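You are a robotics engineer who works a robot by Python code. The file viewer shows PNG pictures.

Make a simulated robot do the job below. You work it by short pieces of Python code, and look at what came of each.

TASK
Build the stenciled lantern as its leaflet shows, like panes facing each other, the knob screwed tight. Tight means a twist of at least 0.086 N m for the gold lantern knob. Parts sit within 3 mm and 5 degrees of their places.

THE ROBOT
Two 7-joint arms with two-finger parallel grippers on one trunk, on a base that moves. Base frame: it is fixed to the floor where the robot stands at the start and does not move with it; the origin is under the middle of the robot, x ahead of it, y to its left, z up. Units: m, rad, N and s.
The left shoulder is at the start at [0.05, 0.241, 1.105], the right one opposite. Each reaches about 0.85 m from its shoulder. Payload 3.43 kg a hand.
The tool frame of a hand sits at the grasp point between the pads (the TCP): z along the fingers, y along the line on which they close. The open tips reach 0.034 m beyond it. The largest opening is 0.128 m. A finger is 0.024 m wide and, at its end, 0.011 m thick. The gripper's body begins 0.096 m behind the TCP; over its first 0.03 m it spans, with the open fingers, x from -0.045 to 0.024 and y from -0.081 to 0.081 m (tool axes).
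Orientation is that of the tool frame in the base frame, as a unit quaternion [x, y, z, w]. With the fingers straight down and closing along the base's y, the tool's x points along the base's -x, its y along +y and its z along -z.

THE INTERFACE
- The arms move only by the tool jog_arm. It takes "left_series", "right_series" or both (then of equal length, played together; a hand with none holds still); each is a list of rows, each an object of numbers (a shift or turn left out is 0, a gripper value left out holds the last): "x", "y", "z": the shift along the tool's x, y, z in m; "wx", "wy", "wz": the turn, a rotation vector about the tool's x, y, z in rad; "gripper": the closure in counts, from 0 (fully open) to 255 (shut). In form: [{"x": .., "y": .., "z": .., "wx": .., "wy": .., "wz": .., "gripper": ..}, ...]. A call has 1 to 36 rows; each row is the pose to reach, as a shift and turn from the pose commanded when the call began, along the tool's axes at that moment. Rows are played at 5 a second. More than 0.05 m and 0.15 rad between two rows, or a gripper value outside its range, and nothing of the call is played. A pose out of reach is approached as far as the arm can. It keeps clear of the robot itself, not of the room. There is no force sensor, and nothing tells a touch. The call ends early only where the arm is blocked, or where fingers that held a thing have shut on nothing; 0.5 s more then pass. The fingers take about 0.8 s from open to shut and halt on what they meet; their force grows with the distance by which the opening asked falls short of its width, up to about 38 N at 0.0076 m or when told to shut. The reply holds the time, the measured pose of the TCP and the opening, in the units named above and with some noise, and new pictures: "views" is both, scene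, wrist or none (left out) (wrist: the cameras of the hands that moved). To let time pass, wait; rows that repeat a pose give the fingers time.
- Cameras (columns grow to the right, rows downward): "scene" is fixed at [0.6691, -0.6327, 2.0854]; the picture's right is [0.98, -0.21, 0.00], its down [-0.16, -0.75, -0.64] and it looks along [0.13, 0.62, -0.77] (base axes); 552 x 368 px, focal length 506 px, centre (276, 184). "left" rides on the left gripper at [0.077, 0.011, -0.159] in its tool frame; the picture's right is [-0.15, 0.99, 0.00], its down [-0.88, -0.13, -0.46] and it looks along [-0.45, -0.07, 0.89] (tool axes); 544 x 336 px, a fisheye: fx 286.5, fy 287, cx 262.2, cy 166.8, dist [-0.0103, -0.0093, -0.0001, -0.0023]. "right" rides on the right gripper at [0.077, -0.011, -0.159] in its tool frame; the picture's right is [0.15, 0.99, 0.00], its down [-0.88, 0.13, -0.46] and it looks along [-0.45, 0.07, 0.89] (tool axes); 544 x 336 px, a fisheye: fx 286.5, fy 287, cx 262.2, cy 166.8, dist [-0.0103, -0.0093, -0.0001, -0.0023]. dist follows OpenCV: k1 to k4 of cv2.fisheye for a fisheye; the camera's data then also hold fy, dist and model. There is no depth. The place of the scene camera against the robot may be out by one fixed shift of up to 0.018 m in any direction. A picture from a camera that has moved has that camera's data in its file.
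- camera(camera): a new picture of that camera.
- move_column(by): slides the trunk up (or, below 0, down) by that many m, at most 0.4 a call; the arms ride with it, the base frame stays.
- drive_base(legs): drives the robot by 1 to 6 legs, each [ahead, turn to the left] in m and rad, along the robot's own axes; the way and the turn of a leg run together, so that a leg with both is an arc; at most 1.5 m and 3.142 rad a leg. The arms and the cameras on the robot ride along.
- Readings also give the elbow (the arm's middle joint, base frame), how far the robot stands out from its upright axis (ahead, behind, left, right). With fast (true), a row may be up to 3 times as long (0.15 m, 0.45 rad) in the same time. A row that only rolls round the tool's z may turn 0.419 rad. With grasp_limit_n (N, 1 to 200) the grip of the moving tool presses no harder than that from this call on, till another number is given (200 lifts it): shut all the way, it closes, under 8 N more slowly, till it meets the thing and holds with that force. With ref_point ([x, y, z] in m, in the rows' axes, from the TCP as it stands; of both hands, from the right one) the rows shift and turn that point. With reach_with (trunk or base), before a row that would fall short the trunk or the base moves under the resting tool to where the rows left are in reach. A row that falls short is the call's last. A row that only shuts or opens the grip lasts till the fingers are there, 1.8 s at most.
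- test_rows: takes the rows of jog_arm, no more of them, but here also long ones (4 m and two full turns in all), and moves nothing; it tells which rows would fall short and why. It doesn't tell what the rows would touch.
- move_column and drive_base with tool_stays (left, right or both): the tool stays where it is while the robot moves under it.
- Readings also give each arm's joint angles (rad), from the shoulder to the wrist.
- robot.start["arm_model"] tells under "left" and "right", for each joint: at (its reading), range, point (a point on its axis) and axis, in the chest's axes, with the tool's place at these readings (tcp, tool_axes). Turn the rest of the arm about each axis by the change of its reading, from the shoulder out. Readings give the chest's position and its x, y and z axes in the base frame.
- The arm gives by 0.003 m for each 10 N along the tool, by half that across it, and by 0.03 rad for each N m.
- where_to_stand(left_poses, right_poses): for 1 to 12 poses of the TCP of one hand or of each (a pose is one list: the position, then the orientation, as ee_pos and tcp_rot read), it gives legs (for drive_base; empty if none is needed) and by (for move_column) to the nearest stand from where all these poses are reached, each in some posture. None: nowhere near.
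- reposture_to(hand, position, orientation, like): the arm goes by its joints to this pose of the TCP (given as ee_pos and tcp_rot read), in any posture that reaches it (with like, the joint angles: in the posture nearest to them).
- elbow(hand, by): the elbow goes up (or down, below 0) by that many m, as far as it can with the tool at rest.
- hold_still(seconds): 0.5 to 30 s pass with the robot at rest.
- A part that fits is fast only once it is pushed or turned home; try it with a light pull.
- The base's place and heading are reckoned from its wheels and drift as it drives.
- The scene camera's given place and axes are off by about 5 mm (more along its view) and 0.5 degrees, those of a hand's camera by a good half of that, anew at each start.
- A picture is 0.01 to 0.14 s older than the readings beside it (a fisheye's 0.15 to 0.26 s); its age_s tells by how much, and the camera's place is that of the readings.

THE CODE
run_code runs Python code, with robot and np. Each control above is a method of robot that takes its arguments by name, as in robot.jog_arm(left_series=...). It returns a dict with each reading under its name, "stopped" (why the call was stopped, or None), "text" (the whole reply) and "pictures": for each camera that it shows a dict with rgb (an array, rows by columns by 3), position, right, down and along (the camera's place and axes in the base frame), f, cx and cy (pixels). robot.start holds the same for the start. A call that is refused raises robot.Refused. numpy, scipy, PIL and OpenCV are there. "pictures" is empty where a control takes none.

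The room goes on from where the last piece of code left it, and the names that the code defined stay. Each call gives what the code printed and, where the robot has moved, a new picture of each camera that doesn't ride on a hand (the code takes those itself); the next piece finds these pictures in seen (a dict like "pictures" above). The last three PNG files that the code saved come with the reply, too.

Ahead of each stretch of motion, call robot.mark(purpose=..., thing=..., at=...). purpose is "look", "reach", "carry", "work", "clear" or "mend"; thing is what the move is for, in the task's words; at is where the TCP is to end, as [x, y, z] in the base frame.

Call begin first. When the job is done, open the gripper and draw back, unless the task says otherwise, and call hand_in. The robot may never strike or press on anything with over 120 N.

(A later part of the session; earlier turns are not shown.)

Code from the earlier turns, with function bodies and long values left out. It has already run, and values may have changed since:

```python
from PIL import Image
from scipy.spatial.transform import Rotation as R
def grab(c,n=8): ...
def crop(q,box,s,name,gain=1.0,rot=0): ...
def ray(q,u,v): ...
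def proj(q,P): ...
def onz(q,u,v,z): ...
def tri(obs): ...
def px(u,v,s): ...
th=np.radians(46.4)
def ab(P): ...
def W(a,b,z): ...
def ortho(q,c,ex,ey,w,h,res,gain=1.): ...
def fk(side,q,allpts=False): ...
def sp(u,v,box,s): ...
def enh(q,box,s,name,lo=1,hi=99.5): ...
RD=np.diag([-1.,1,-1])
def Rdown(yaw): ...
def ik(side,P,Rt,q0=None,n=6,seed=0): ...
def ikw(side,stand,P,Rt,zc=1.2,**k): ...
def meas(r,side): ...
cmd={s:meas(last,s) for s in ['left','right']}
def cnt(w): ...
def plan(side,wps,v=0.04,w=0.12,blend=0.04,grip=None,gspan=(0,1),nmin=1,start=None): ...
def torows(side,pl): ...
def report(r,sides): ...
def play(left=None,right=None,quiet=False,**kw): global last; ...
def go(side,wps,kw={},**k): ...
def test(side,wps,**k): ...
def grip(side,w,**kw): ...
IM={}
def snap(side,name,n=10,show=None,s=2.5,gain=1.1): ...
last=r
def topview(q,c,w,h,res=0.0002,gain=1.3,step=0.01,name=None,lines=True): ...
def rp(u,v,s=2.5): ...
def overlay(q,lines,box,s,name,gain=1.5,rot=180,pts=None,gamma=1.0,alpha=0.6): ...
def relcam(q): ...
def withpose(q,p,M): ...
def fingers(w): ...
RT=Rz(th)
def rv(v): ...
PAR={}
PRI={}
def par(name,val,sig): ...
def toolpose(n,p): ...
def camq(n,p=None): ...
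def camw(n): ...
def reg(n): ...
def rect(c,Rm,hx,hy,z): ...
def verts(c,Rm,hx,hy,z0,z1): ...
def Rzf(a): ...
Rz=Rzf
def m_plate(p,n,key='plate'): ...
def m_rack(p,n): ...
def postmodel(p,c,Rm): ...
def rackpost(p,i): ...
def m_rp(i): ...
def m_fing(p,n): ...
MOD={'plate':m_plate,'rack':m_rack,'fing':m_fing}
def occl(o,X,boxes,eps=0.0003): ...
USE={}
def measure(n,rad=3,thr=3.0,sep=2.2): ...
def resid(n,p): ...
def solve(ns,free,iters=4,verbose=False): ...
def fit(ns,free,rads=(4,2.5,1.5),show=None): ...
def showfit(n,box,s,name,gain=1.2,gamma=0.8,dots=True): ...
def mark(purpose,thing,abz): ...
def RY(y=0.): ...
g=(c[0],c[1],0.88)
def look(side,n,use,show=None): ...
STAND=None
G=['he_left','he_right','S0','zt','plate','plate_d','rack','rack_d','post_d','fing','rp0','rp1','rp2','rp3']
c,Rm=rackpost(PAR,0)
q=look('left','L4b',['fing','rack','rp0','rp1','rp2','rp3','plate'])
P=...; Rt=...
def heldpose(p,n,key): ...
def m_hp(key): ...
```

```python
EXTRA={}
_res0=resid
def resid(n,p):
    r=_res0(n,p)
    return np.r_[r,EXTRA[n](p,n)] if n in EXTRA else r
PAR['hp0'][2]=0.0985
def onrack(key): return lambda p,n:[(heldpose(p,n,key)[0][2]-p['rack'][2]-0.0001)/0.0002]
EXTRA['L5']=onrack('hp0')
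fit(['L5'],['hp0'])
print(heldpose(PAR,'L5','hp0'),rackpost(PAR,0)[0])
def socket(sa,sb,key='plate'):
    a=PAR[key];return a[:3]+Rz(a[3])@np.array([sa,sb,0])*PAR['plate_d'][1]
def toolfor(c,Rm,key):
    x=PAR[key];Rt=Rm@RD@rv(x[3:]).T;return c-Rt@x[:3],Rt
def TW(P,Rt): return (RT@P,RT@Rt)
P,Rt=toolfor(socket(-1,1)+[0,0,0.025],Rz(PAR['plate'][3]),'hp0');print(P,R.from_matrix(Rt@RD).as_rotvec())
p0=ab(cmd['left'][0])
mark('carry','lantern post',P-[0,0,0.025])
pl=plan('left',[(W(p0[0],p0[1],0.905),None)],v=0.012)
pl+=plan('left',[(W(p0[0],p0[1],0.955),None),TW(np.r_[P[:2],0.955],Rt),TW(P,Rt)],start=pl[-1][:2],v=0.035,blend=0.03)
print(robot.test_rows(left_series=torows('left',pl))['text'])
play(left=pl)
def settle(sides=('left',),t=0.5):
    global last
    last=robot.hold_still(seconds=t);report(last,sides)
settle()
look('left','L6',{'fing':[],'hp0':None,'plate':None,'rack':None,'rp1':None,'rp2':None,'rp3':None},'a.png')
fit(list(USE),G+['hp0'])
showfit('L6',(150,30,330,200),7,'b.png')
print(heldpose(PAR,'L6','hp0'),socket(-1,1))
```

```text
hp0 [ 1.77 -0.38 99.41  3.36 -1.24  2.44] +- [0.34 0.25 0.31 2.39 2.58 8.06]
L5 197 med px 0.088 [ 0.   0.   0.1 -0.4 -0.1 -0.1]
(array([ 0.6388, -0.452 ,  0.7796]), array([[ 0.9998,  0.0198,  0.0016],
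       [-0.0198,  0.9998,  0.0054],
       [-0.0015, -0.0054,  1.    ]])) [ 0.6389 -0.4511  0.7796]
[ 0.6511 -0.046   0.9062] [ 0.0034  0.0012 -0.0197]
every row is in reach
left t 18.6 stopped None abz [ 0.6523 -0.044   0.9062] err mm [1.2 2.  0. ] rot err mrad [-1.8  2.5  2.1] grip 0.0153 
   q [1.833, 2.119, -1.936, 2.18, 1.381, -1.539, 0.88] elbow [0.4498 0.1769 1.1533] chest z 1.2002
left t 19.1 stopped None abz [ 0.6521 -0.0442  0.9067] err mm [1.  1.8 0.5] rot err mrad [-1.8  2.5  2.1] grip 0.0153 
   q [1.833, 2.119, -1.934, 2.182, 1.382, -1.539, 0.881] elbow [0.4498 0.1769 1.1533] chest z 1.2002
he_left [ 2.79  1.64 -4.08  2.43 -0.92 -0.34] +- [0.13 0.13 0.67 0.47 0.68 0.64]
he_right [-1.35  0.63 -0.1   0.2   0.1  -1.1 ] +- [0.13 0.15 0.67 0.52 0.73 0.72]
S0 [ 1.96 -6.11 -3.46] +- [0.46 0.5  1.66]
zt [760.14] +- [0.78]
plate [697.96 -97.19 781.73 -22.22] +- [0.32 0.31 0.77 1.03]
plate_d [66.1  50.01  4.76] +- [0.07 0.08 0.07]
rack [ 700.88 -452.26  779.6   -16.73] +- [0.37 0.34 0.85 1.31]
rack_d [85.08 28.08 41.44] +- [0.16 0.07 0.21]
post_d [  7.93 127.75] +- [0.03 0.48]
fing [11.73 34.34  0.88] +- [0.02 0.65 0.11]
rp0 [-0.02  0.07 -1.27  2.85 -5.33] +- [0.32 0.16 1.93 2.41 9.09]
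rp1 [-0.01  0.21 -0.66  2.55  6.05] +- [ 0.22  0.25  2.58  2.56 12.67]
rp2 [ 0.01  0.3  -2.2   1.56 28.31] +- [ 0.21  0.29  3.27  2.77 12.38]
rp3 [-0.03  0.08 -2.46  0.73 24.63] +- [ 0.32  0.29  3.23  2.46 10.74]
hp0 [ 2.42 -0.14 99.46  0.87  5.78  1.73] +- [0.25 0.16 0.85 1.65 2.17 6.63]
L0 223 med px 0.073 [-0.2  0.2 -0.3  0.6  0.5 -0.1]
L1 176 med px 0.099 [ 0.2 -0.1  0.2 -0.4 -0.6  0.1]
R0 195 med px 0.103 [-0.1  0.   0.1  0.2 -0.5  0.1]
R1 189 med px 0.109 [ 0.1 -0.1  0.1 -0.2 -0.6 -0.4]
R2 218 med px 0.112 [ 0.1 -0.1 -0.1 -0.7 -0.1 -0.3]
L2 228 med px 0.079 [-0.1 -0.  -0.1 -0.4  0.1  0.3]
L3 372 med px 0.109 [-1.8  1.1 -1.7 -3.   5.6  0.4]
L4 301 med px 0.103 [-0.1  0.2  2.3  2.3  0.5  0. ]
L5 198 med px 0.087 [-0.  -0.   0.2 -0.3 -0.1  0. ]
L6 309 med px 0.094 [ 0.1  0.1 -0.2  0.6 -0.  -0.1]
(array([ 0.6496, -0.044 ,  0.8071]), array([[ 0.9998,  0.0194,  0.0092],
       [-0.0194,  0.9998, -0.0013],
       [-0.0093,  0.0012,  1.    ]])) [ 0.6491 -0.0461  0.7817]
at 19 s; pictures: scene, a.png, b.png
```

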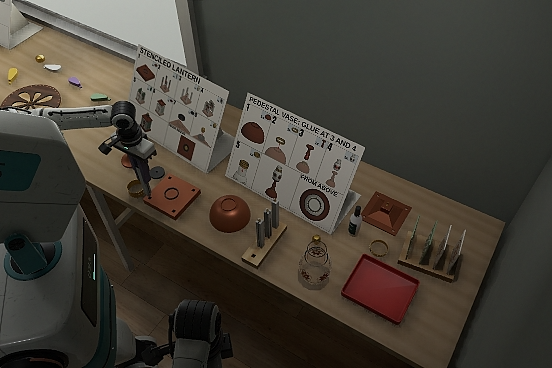

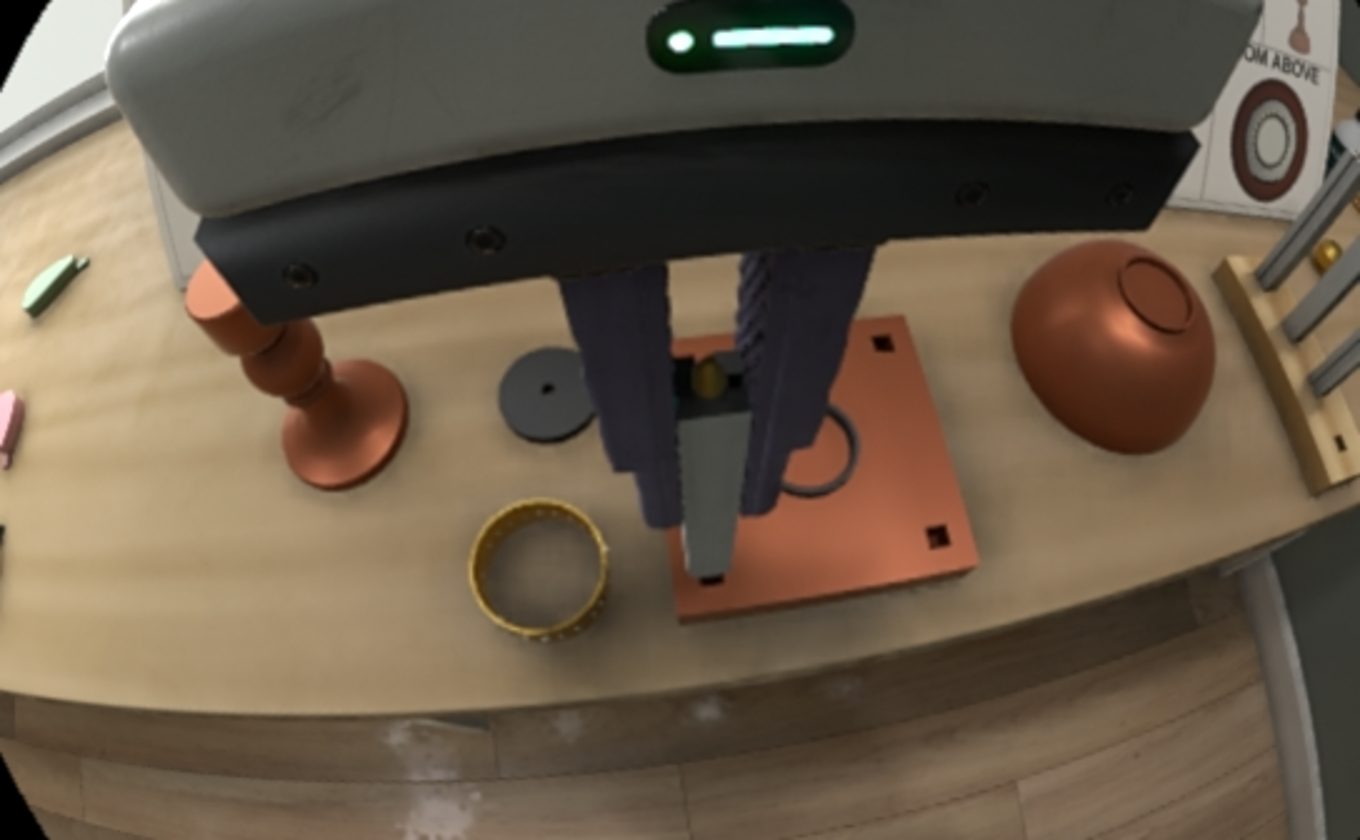

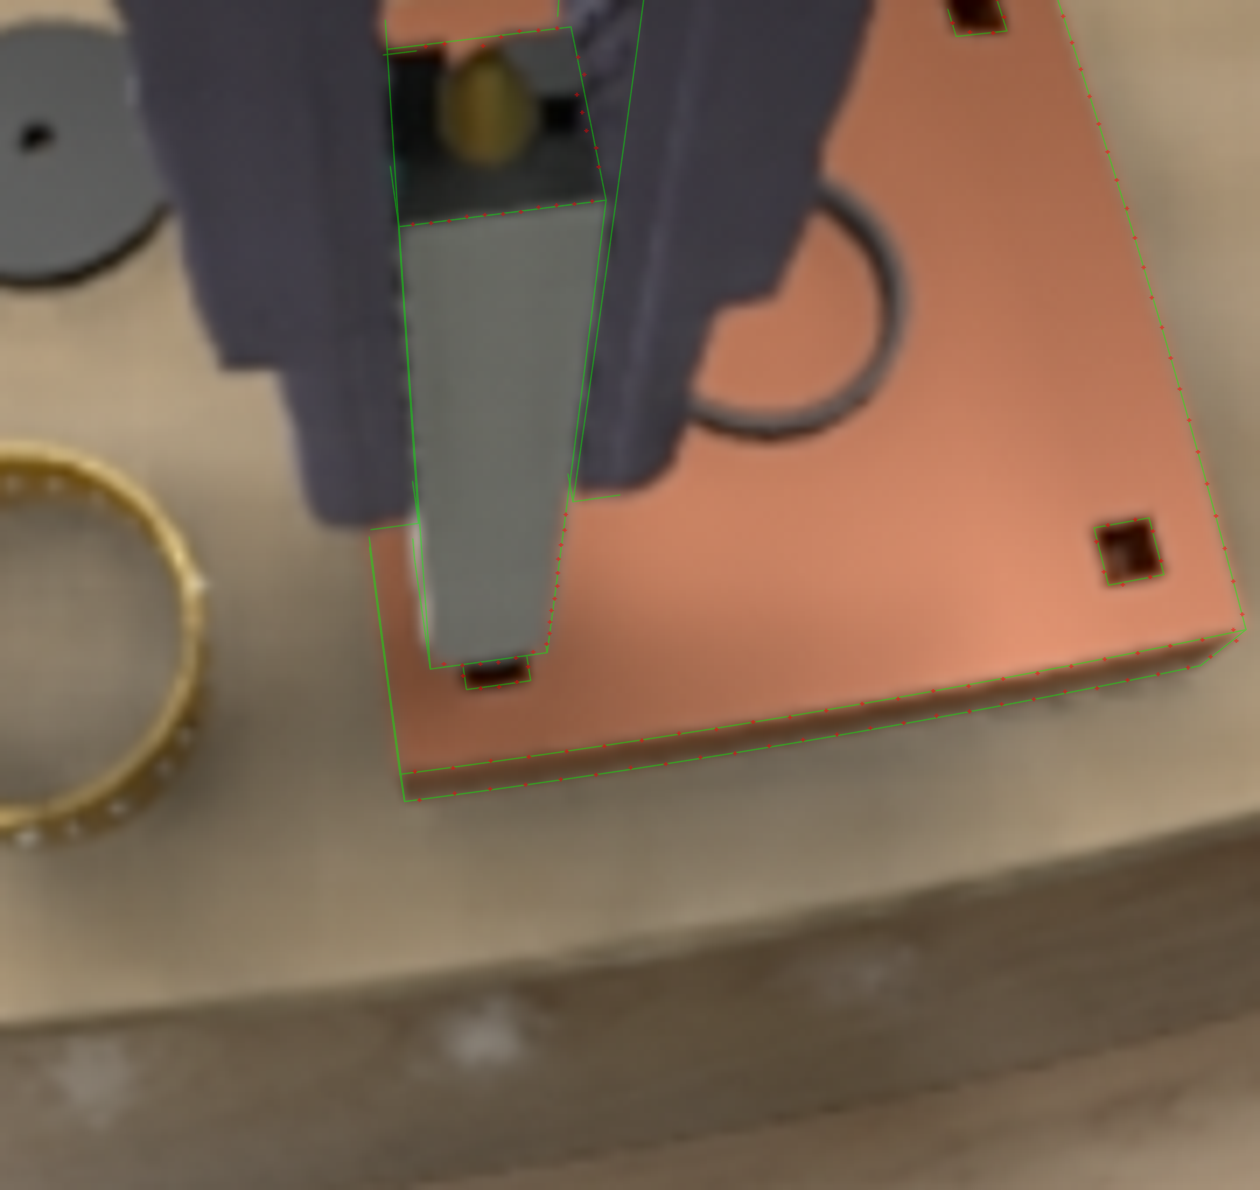

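```python
USE['L5']['hp0']=[];del EXTRA['L5']
PRI['hp0']=(np.array([0.0018,-0.0002,0.0994,0,0,0]),np.array([.002,.001,.0003,.005,.02,.005]))
fit(['L6'],['hp0'])
def posterr(n,key,tgt,pk='plate'):
    c,Rm=heldpose(PAR,n,key);tip=c-Rm[:,2]*0.014
    e=R.from_matrix(Rm@Rz(PAR[pk][3]).T).as_rotvec()
    print('tenon off mm',np.round((tip-tgt)[:2]*1e3,2),'shoulder above plate mm',round((c-tgt)[2]*1e3,2),'rot mrad',np.round(e*1e3,1));return c,Rm
def servo(n,key,c2,Rm2):
    """command that brings the held thing to (c2,Rm2), given picture n"""
    c,Rm=heldpose(PAR,n,key);Pc,Rc=IM[n]['cmd'];P,Rt=toolpose(n,PAR);dR=Rm2@Rm.T
    P2=c2+dR@(P-c)
    return Pc+RT@(P2-P),RT@dR@RT.T@Rc
tg=socket(-1,1);posterr('L6','hp0',tg)
go('left',[servo('L6','hp0',tg+[0,0,0.019],Rz(PAR['plate'][3]))],nmin=3)
look('left','L7',{'fing':[],'hp0':None,'plate':None,'rack':None})
fit(['L6','L7'],['hp0']);posterr('L7','hp0',tg)
showfit('L7',(200,60,310,170),9,'b.png')
S=grab('scene',8);crop(S,(120,160,210,230),10,'a.png',1.6)
```

```text
hp0 [ 2.55 -0.06 99.44  1.02  6.73 -0.56] +- [0.19 0.16 0.29 1.8  1.52 4.64]
L6 307 med px 0.091 [ 0.1  0.1 -0.2  0.6 -0.  -0.1]
tenon off mm [0.24 2.18] shoulder above plate mm 25.43 rot mrad [ 1.2 10.2  5.1]
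left t 20.0 stopped None abz [ 0.6497 -0.0464  0.9   ] err mm [0.  1.6 0.3] rot err mrad [ 2.6  4.7 -1. ] grip 0.0153 
   q [1.824, 2.115, -1.955, 2.196, 1.36, -1.517, 0.894] elbow [0.452  0.1785 1.1602] chest z 1.2002
hp0 [ 2.5  -0.1  99.47  1.48  6.52 -0.71] +- [0.19 0.12 0.27 1.39 1.46 4.33]
L6 308 med px 0.093 [ 0.1  0.1 -0.2  0.6 -0.  -0.1]
L7 177 med px 0.107 [ 0.5 -0.8  1.1 -0.7 -0.5 -0.2]
tenon off mm [-0.95 -0.75] shoulder above plate mm 19.7 rot mrad [ 3.1  1.8 -3.3]
at 20 s; pictures: scene, b.png, a.png
```

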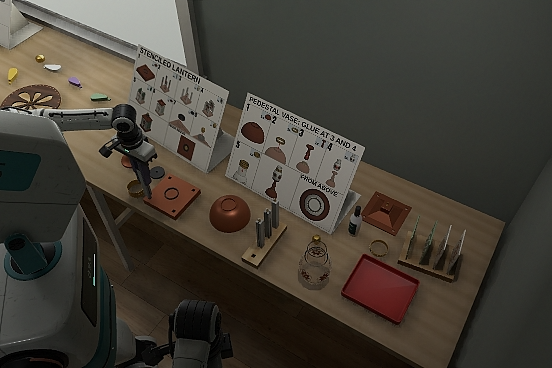

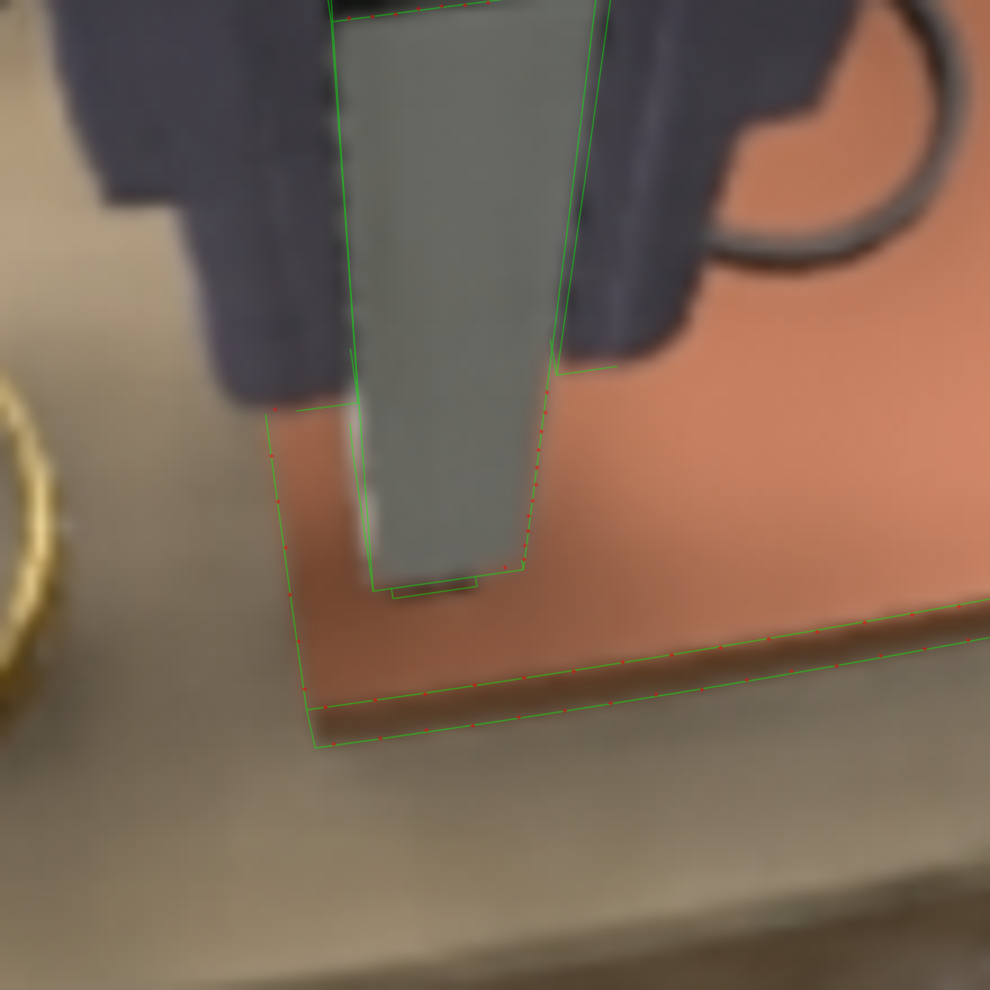

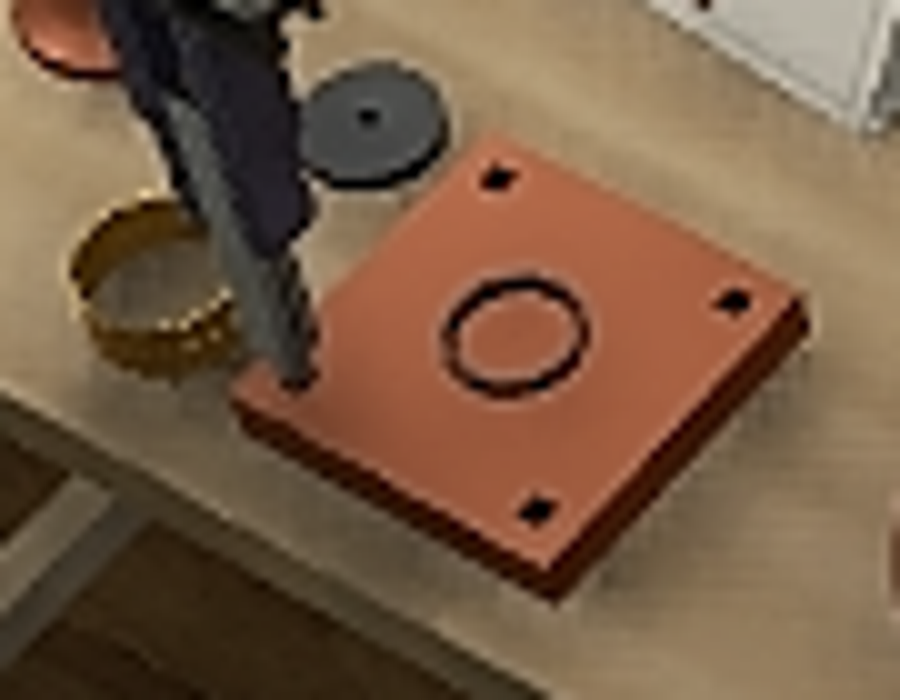

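```python
del USE['L7']
settle()
look('left','L8',{'fing':[],'hp0':None,'plate':None,'rack':None})
fit(['L6','L8'],['hp0']);posterr('L8','hp0',tg)
```

```text
left t 20.5 stopped None abz [ 0.6499 -0.0465  0.9   ] err mm [0.2 1.5 0.3] rot err mrad [ 2.6  4.7 -1. ] grip 0.0153 
   q [1.826, 2.115, -1.955, 2.194, 1.361, -1.515, 0.894] elbow [0.452  0.1785 1.1602] chest z 1.2002
hp0 [ 2.51 -0.1  99.49  1.79  6.62 -1.05] +- [0.19 0.12 0.27 1.42 1.45 4.33]
L6 308 med px 0.094 [ 0.1  0.1 -0.2  0.6 -0.  -0.1]
L8 175 med px 0.092 [-0.  -0.7  0.2  0.4  0.1 -0.3]
tenon off mm [-1.32 -0.63] shoulder above plate mm 18.82 rot mrad [ 3.8  2.6 -3.1]
at 21 s; pictures: scene
```

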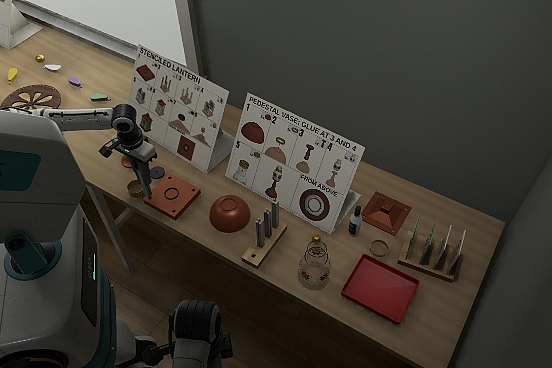

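```python
def sh(side,da,db,dz): return (cmd[side][0]+W(da,db,dz)*1e-3,cmd[side][1],None)
mark('work','lantern post',(0.651,-0.046,0.881))
play(left=[sh('left',1.2,0.5,-1),sh('left',1.2,0.5,-2.5),sh('left',1.2,0.5,-4),sh('left',1.2,0.5,-5.5),sh('left',1.2,0.5,-7),sh('left',1.2,0.5,-8)],quiet=True)
settle()
look('left','L9',{'fing':[],'hp0':None,'plate':None,'rack':None})
fit(['L9'],['hp0']);posterr('L9','hp0',tg)
showfit('L9',(200,60,310,170),9,'b.png')
```

```text
left t 22.5 stopped None abz [ 0.651  -0.0478  0.8911] err mm [ 0.1 -0.3 -0.6] rot err mrad [ 6.4 -1.3 -1. ] grip 0.0153 
   q [1.817, 2.108, -1.981, 2.19, 1.34, -1.485, 0.901] elbow [0.4549 0.1804 1.1603] chest z 1.2002
hp0 [ 1.71 -0.48 99.33  4.45  2.88 -1.44] +- [0.47 0.21 0.29 2.09 3.61 4.67]
L9 173 med px 0.087 [-0.6  0.2  0.3 -0.2  0.4 -0.3]
tenon off mm [ 0.82 -1.08] shoulder above plate mm 10.77 rot mrad [ 4.1 -6.5 -2.4]
at 22 s; pictures: scene, b.png
```

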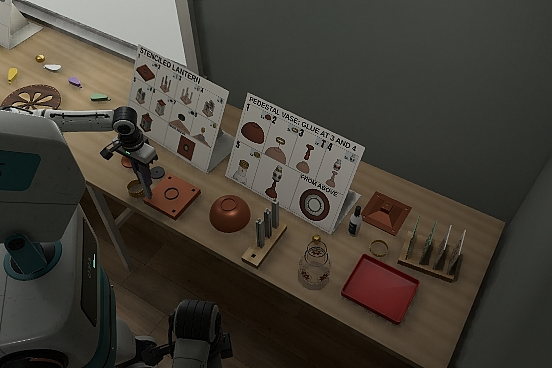

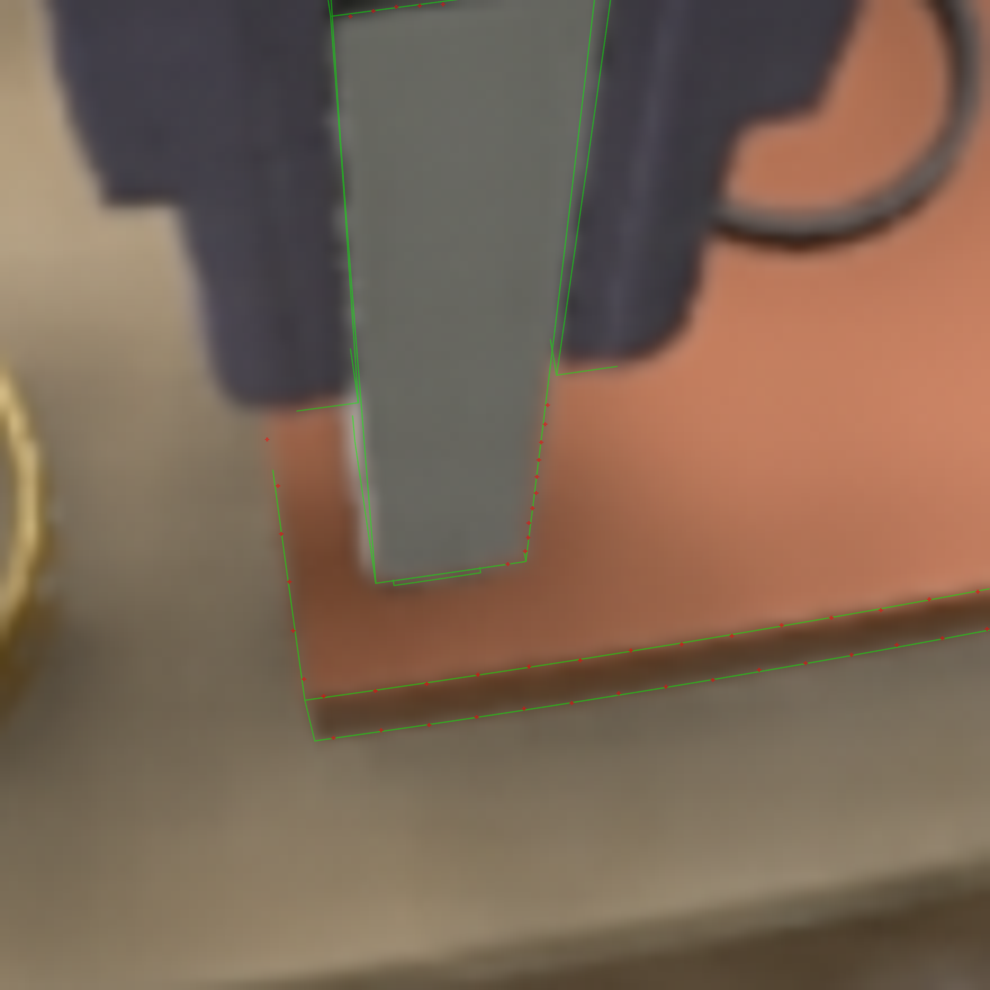

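```python
def strip(ns,box,s,name,gain=1.3,gamma=0.8):
    Image.fromarray(np.concatenate([overlay(IM[n],[],box,s,None,gain=gain,gamma=gamma) for n in ns],1)).save(name)
strip(['L5','L6','L8','L9'],(240,85,282,200),9,'a.png')
S=grab('scene',8);crop(S,(120,160,210,230),10,'b.png',1.6)
```

```text
at 22 s; pictures: a.png, b.png
```

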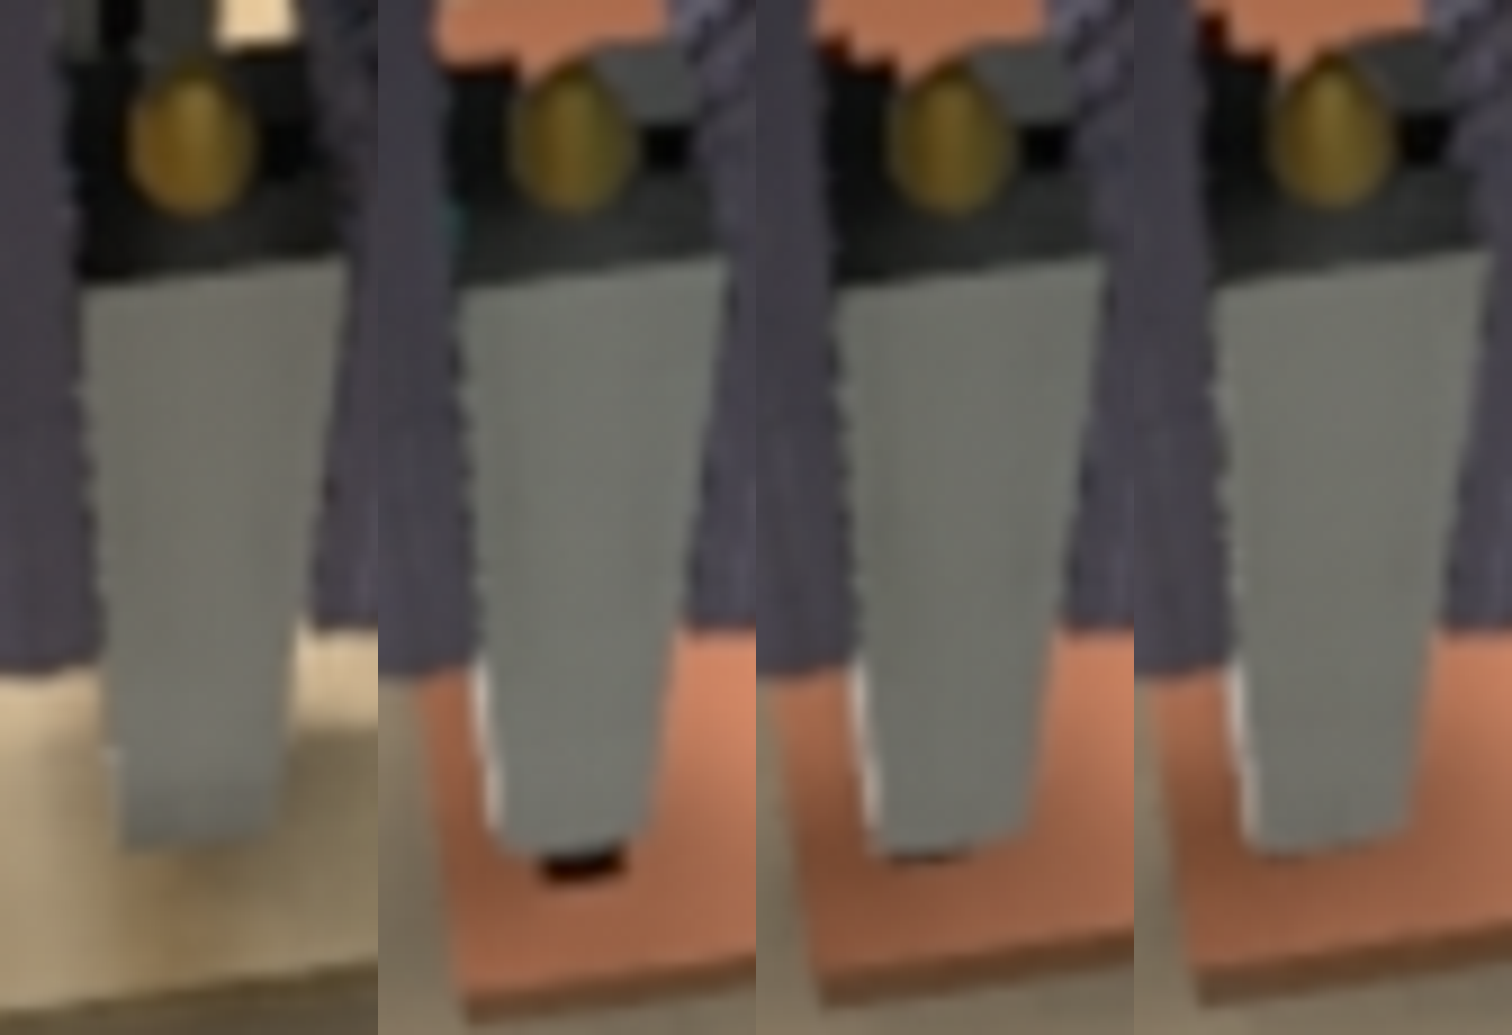

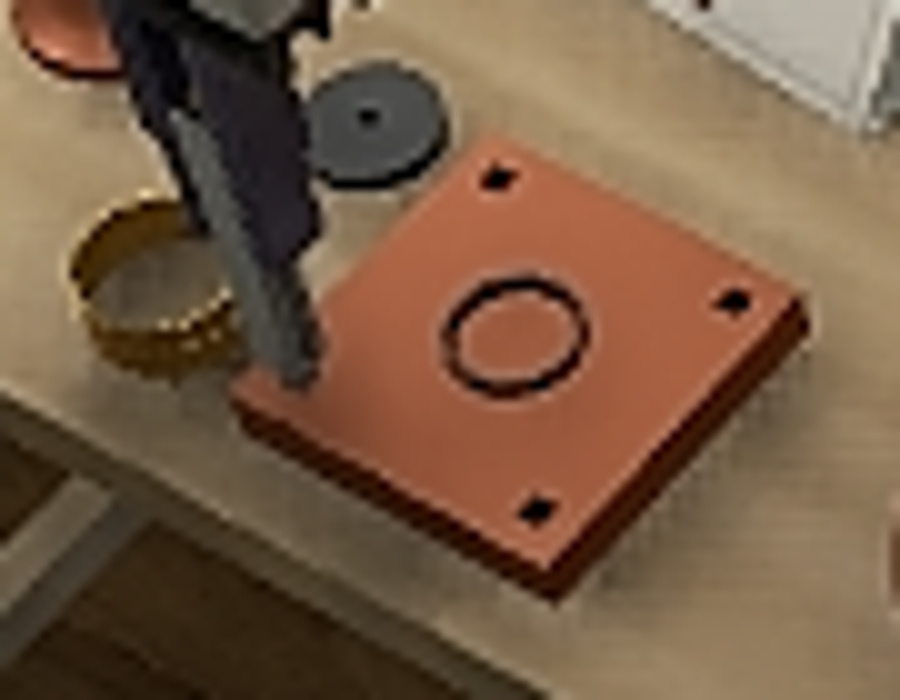

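```python
play(left=[sh('left',-.2,0.6,-1.5),sh('left',-.2,0.7,-3.5),sh('left',-.2,0.7,-5.5),sh('left',-.2,0.7,-7)],quiet=True)
settle()
look('left','L10',{'fing':[],'hp0':None,'plate':None,'rack':None})
fit(['L10'],['hp0']);posterr('L10','hp0',tg)
strip(['L6','L8','L9','L10'],(240,85,282,200),9,'a.png')
```

```text
left t 23.9 stopped None abz [ 0.6499 -0.0469  0.8874] err mm [-0.8 -0.1  2.7] rot err mrad [-1.7  0.1 -1. ] grip 0.0153 
   q [1.812, 2.112, -1.998, 2.182, 1.333, -1.459, 0.892] elbow [0.4484 0.1763 1.1578] chest z 1.2002
hp0 [ 1.76 -0.41 99.36  2.91  3.42 -1.78] +- [0.21 0.18 0.29 1.88 1.67 4.67]
L10 169 med px 0.082 [ 0.3  0.6 -0.8  1.9  0.4 -0.2]
tenon off mm [ 0.43 -0.51] shoulder above plate mm 4.98 rot mrad [-0.5 -5.  -2.2]
at 24 s; pictures: scene, a.png
```

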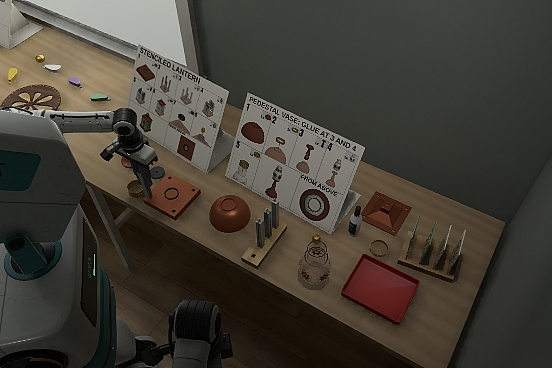

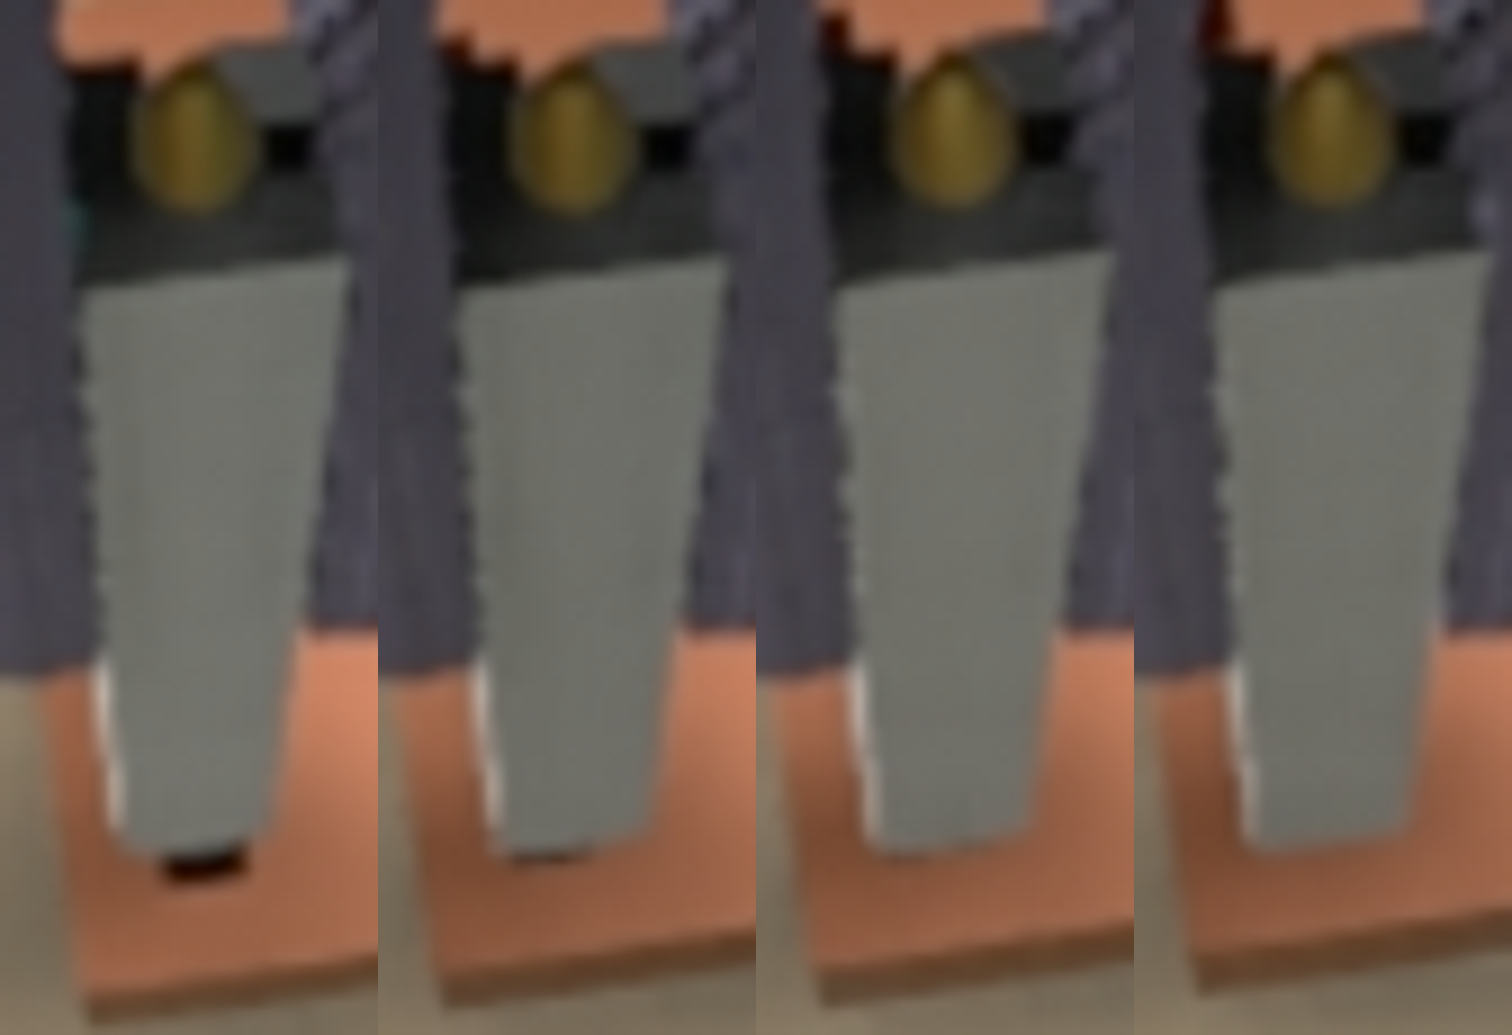

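```python
play(left=[sh('left',0,0.2,-2),sh('left',0,0.2,-4),sh('left',0,0.2,-6),sh('left',0,0.2,-7.5)],quiet=True)
settle()
look('left','L11',{'fing':[],'hp0':None,'plate':None,'rack':None})
fit(['L11'],['hp0']);posterr('L11','hp0',tg)
strip(['L6','L9','L10','L11'],(240,85,282,200),9,'a.png')
S=grab('scene',8);crop(S,(120,160,210,230),10,'b.png',1.6)
```

```text
left t 25.4 stopped None abz [ 0.6507 -0.0469  0.8806] err mm [ 0.  -0.2  3.4] rot err mrad [ 0.9  1.1 -1. ] grip 0.0153 
   q [1.805, 2.105, -2.018, 2.176, 1.323, -1.436, 0.897] elbow [0.4543 0.1782 1.1589] chest z 1.2002
hp0 [ 2.48  0.03 99.26 -0.03  8.7  -0.88] +- [0.95 0.28 0.29 2.42 7.26 4.67]
L11 180 med px 0.11 [-0.2  0.1 -0.5  1.1  0.2 -0. ]
tenon off mm [-0.52 -0.02] shoulder above plate mm -1.29 rot mrad [ 4.1  1.  -2.6]
at 25 s; pictures: scene, a.png, b.png
```

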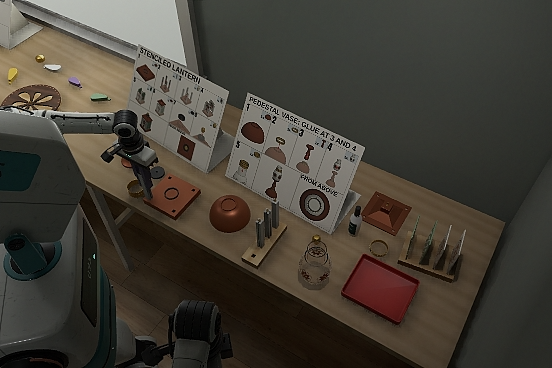

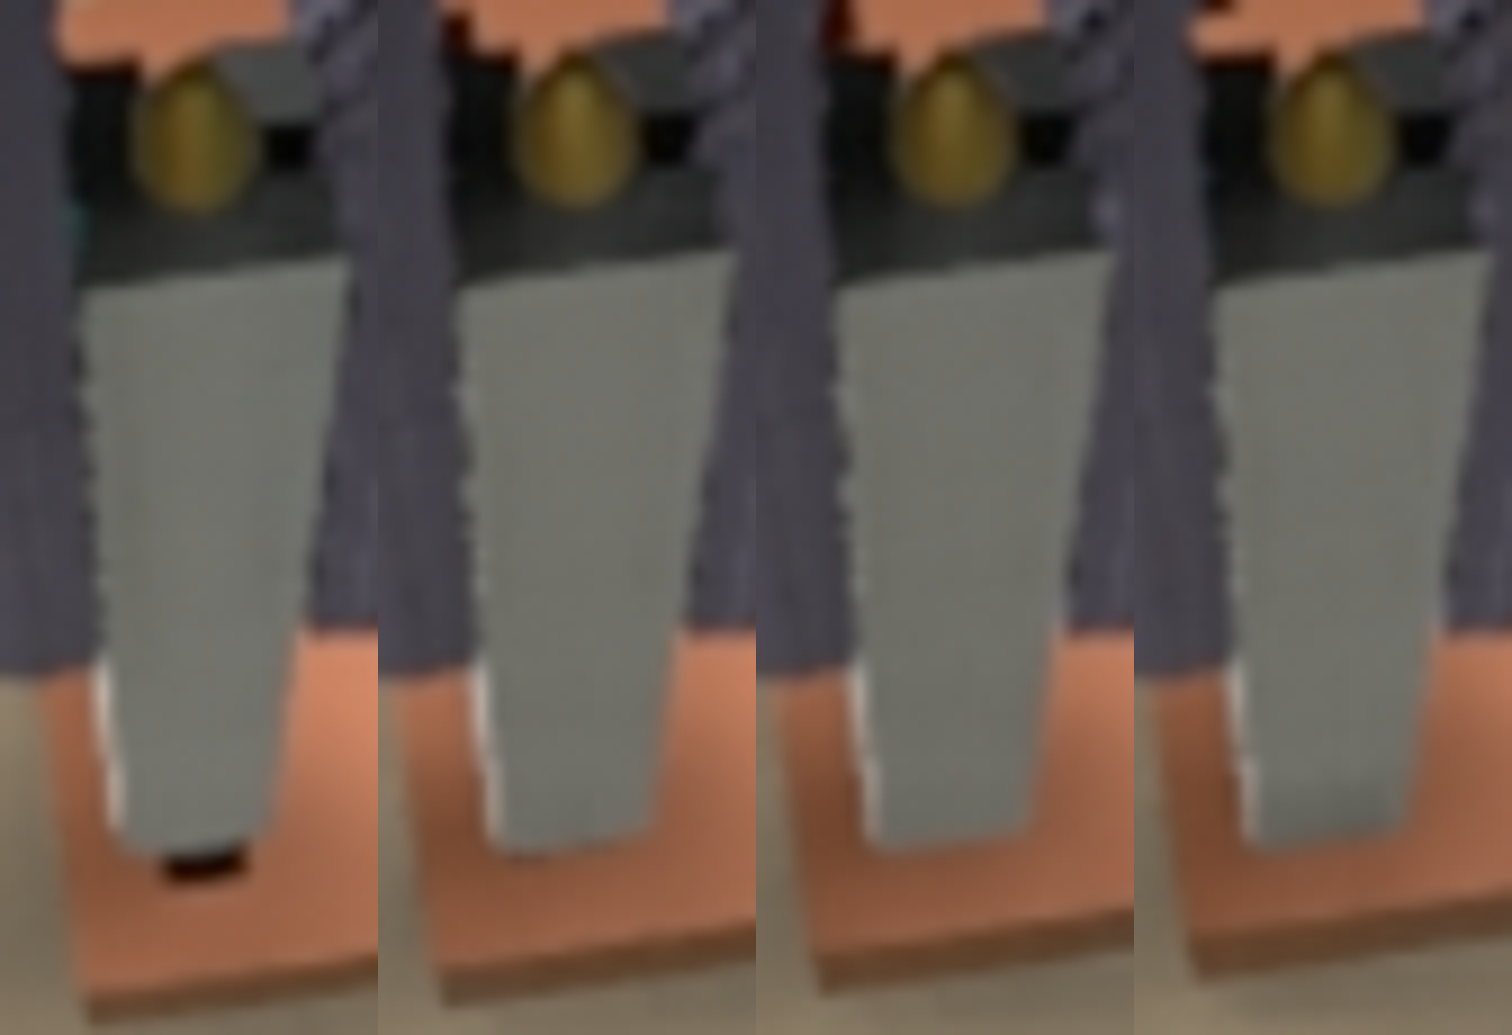

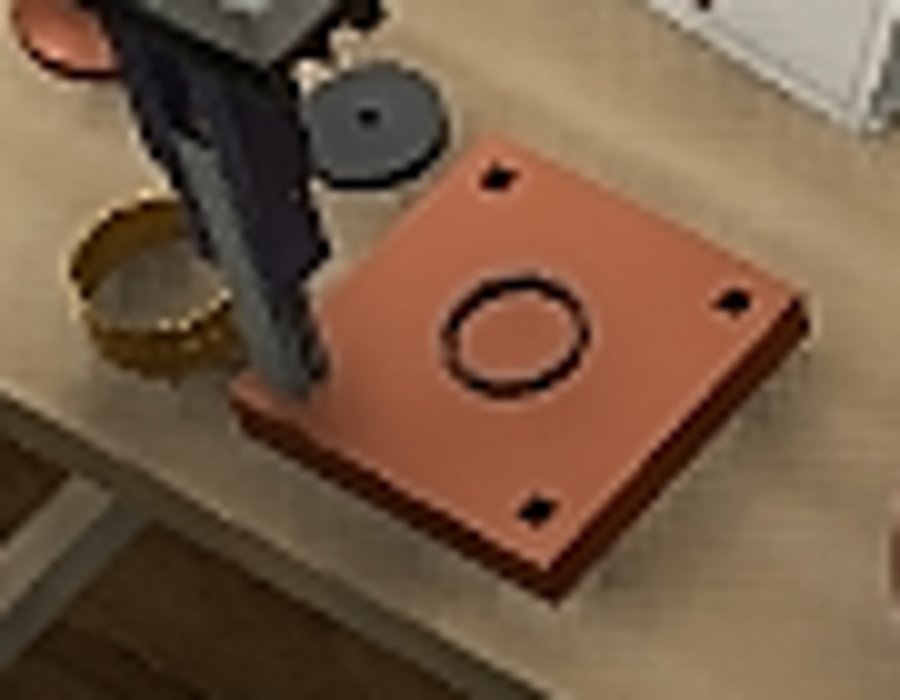

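```python
play(left=[sh('left',0,0,-1.5),sh('left',0,0,-3),sh('left',0,0,-3)])
mark('work','lantern post',(0.651,-0.046,0.884))
play(left=[sh('left',0,0,4),sh('left',0,0,7.5),sh('left',0,0,10)],quiet=True)
settle()
look('left','L12',{'fing':[],'hp0':[],'plate':None})
def plate_in_tool(n,key='plate'):
    old=PRI['d_'+n];PRI['d_'+n]=(np.zeros(6),np.r_[[0.005]*3,[0.01]*3]);u=USE[n];USE[n]={m:(None if m==key else []) for m in u}
    for rad in (4,2.5,1.5): measure(n,rad);solve([n],[])
    P,Rt=toolpose(n,PAR);PRI['d_'+n]=old;USE[n]=u
    return np.round(Rt.T@(PAR[key][:3]-P)*1e3,2),np.round(R.from_matrix(Rt@RD).as_rotvec()*1e3,1)
print(plate_in_tool('L10'),plate_in_tool('L11'),plate_in_tool('L12'))
def diff(n1,n2,name,k=3):
    a=IM[n1]['rgb'];b=IM[n2]['rgb']
    Image.fromarray(np.clip(128+k*(b*a.mean()/b.mean()-a),0,255).astype(np.uint8)[::-1,::-1]).resize((1360,840),Image.BICUBIC).save(name)
diff('L11','L12','a.png')
```

```text
left t 26.1 stopped None abz [ 0.6504 -0.0463  0.8801] err mm [-0.3  0.3  5.9] rot err mrad [ 7.  5. -1.] grip 0.0153 
   q [1.803, 2.094, -2.021, 2.169, 1.325, -1.438, 0.901] elbow [0.455  0.1746 1.1581] chest z 1.2012
left t 27.5 stopped None abz [ 0.6515 -0.0474  0.8833] err mm [ 0.8 -0.7 -0.9] rot err mrad [ 2.6  4.7 -1. ] grip 0.0153 
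   q [1.824, 2.107, -2.016, 2.176, 1.328, -1.461, 0.895] elbow [0.454  0.1795 1.1556] chest z 1.2013
(array([-48.04, -49.82, 104.67]), array([  0.7,  -5.8, -27.3])) (array([-48.2 , -49.67,  98.07]), array([  3.9,  -8.1, -25.7])) (array([-47.96, -49.69, 101.55]), array([  5.6,  -3.6, -25.8]))
at 28 s; pictures: scene, a.png
```

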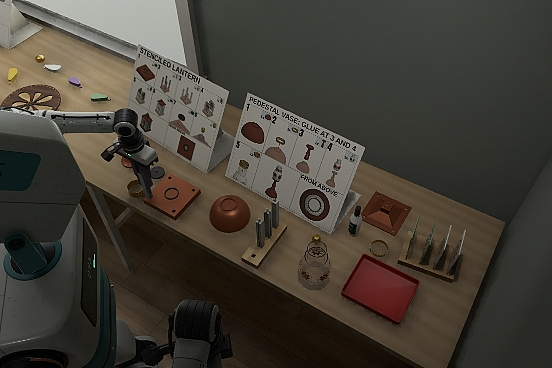

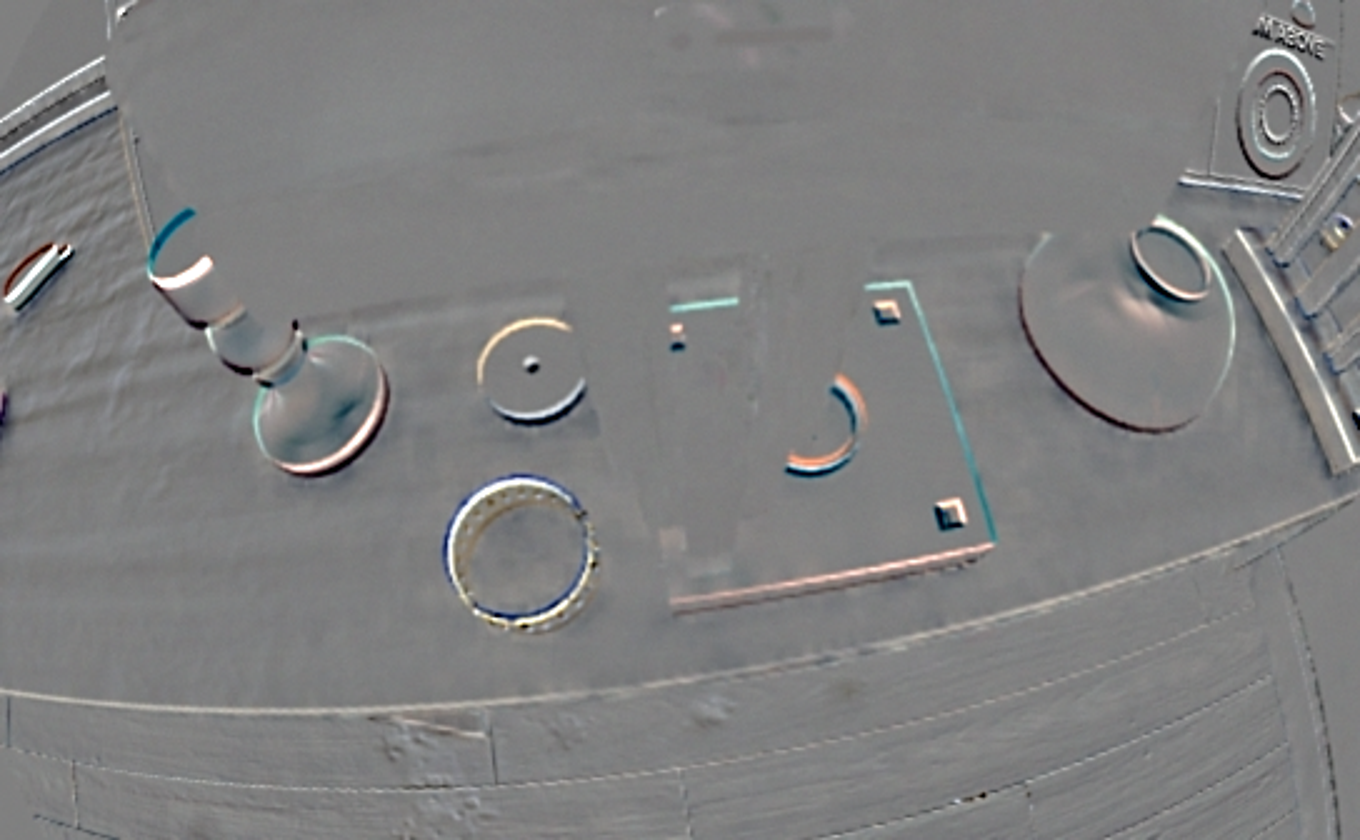

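```python
mark('work','lantern post',(0.651,-0.046,0.880))
play(left=[sh('left',0,0,z) for z in (5,11,15,12,8,4,0,-4,-7,-10,-12,-14,-14)],quiet=True)
settle()
look('left','L13',{'fing':[],'hp0':[],'plate':None})
print(plate_in_tool('L11'),plate_in_tool('L13'))
diff('L11','L13','a.png')
strip(['L6','L11','L12','L13'],(240,85,282,200),9,'b.png')
```

```text
left t 30.7 stopped None abz [ 0.6516 -0.0477  0.8771] err mm [ 0.9 -1.   6.9] rot err mrad [ 1.1 -3.4 -1. ] grip 0.0153 
   q [1.817, 2.105, -2.035, 2.171, 1.312, -1.431, 0.895] elbow [0.454  0.1795 1.1556] chest z 1.2016
(array([-48.2 , -49.67,  98.07]), array([  3.9,  -8.1, -25.7])) (array([-46.93, -49.65,  95.82]), array([  3.3, -11.1, -26.4]))
at 31 s; pictures: scene, a.png, b.png
```

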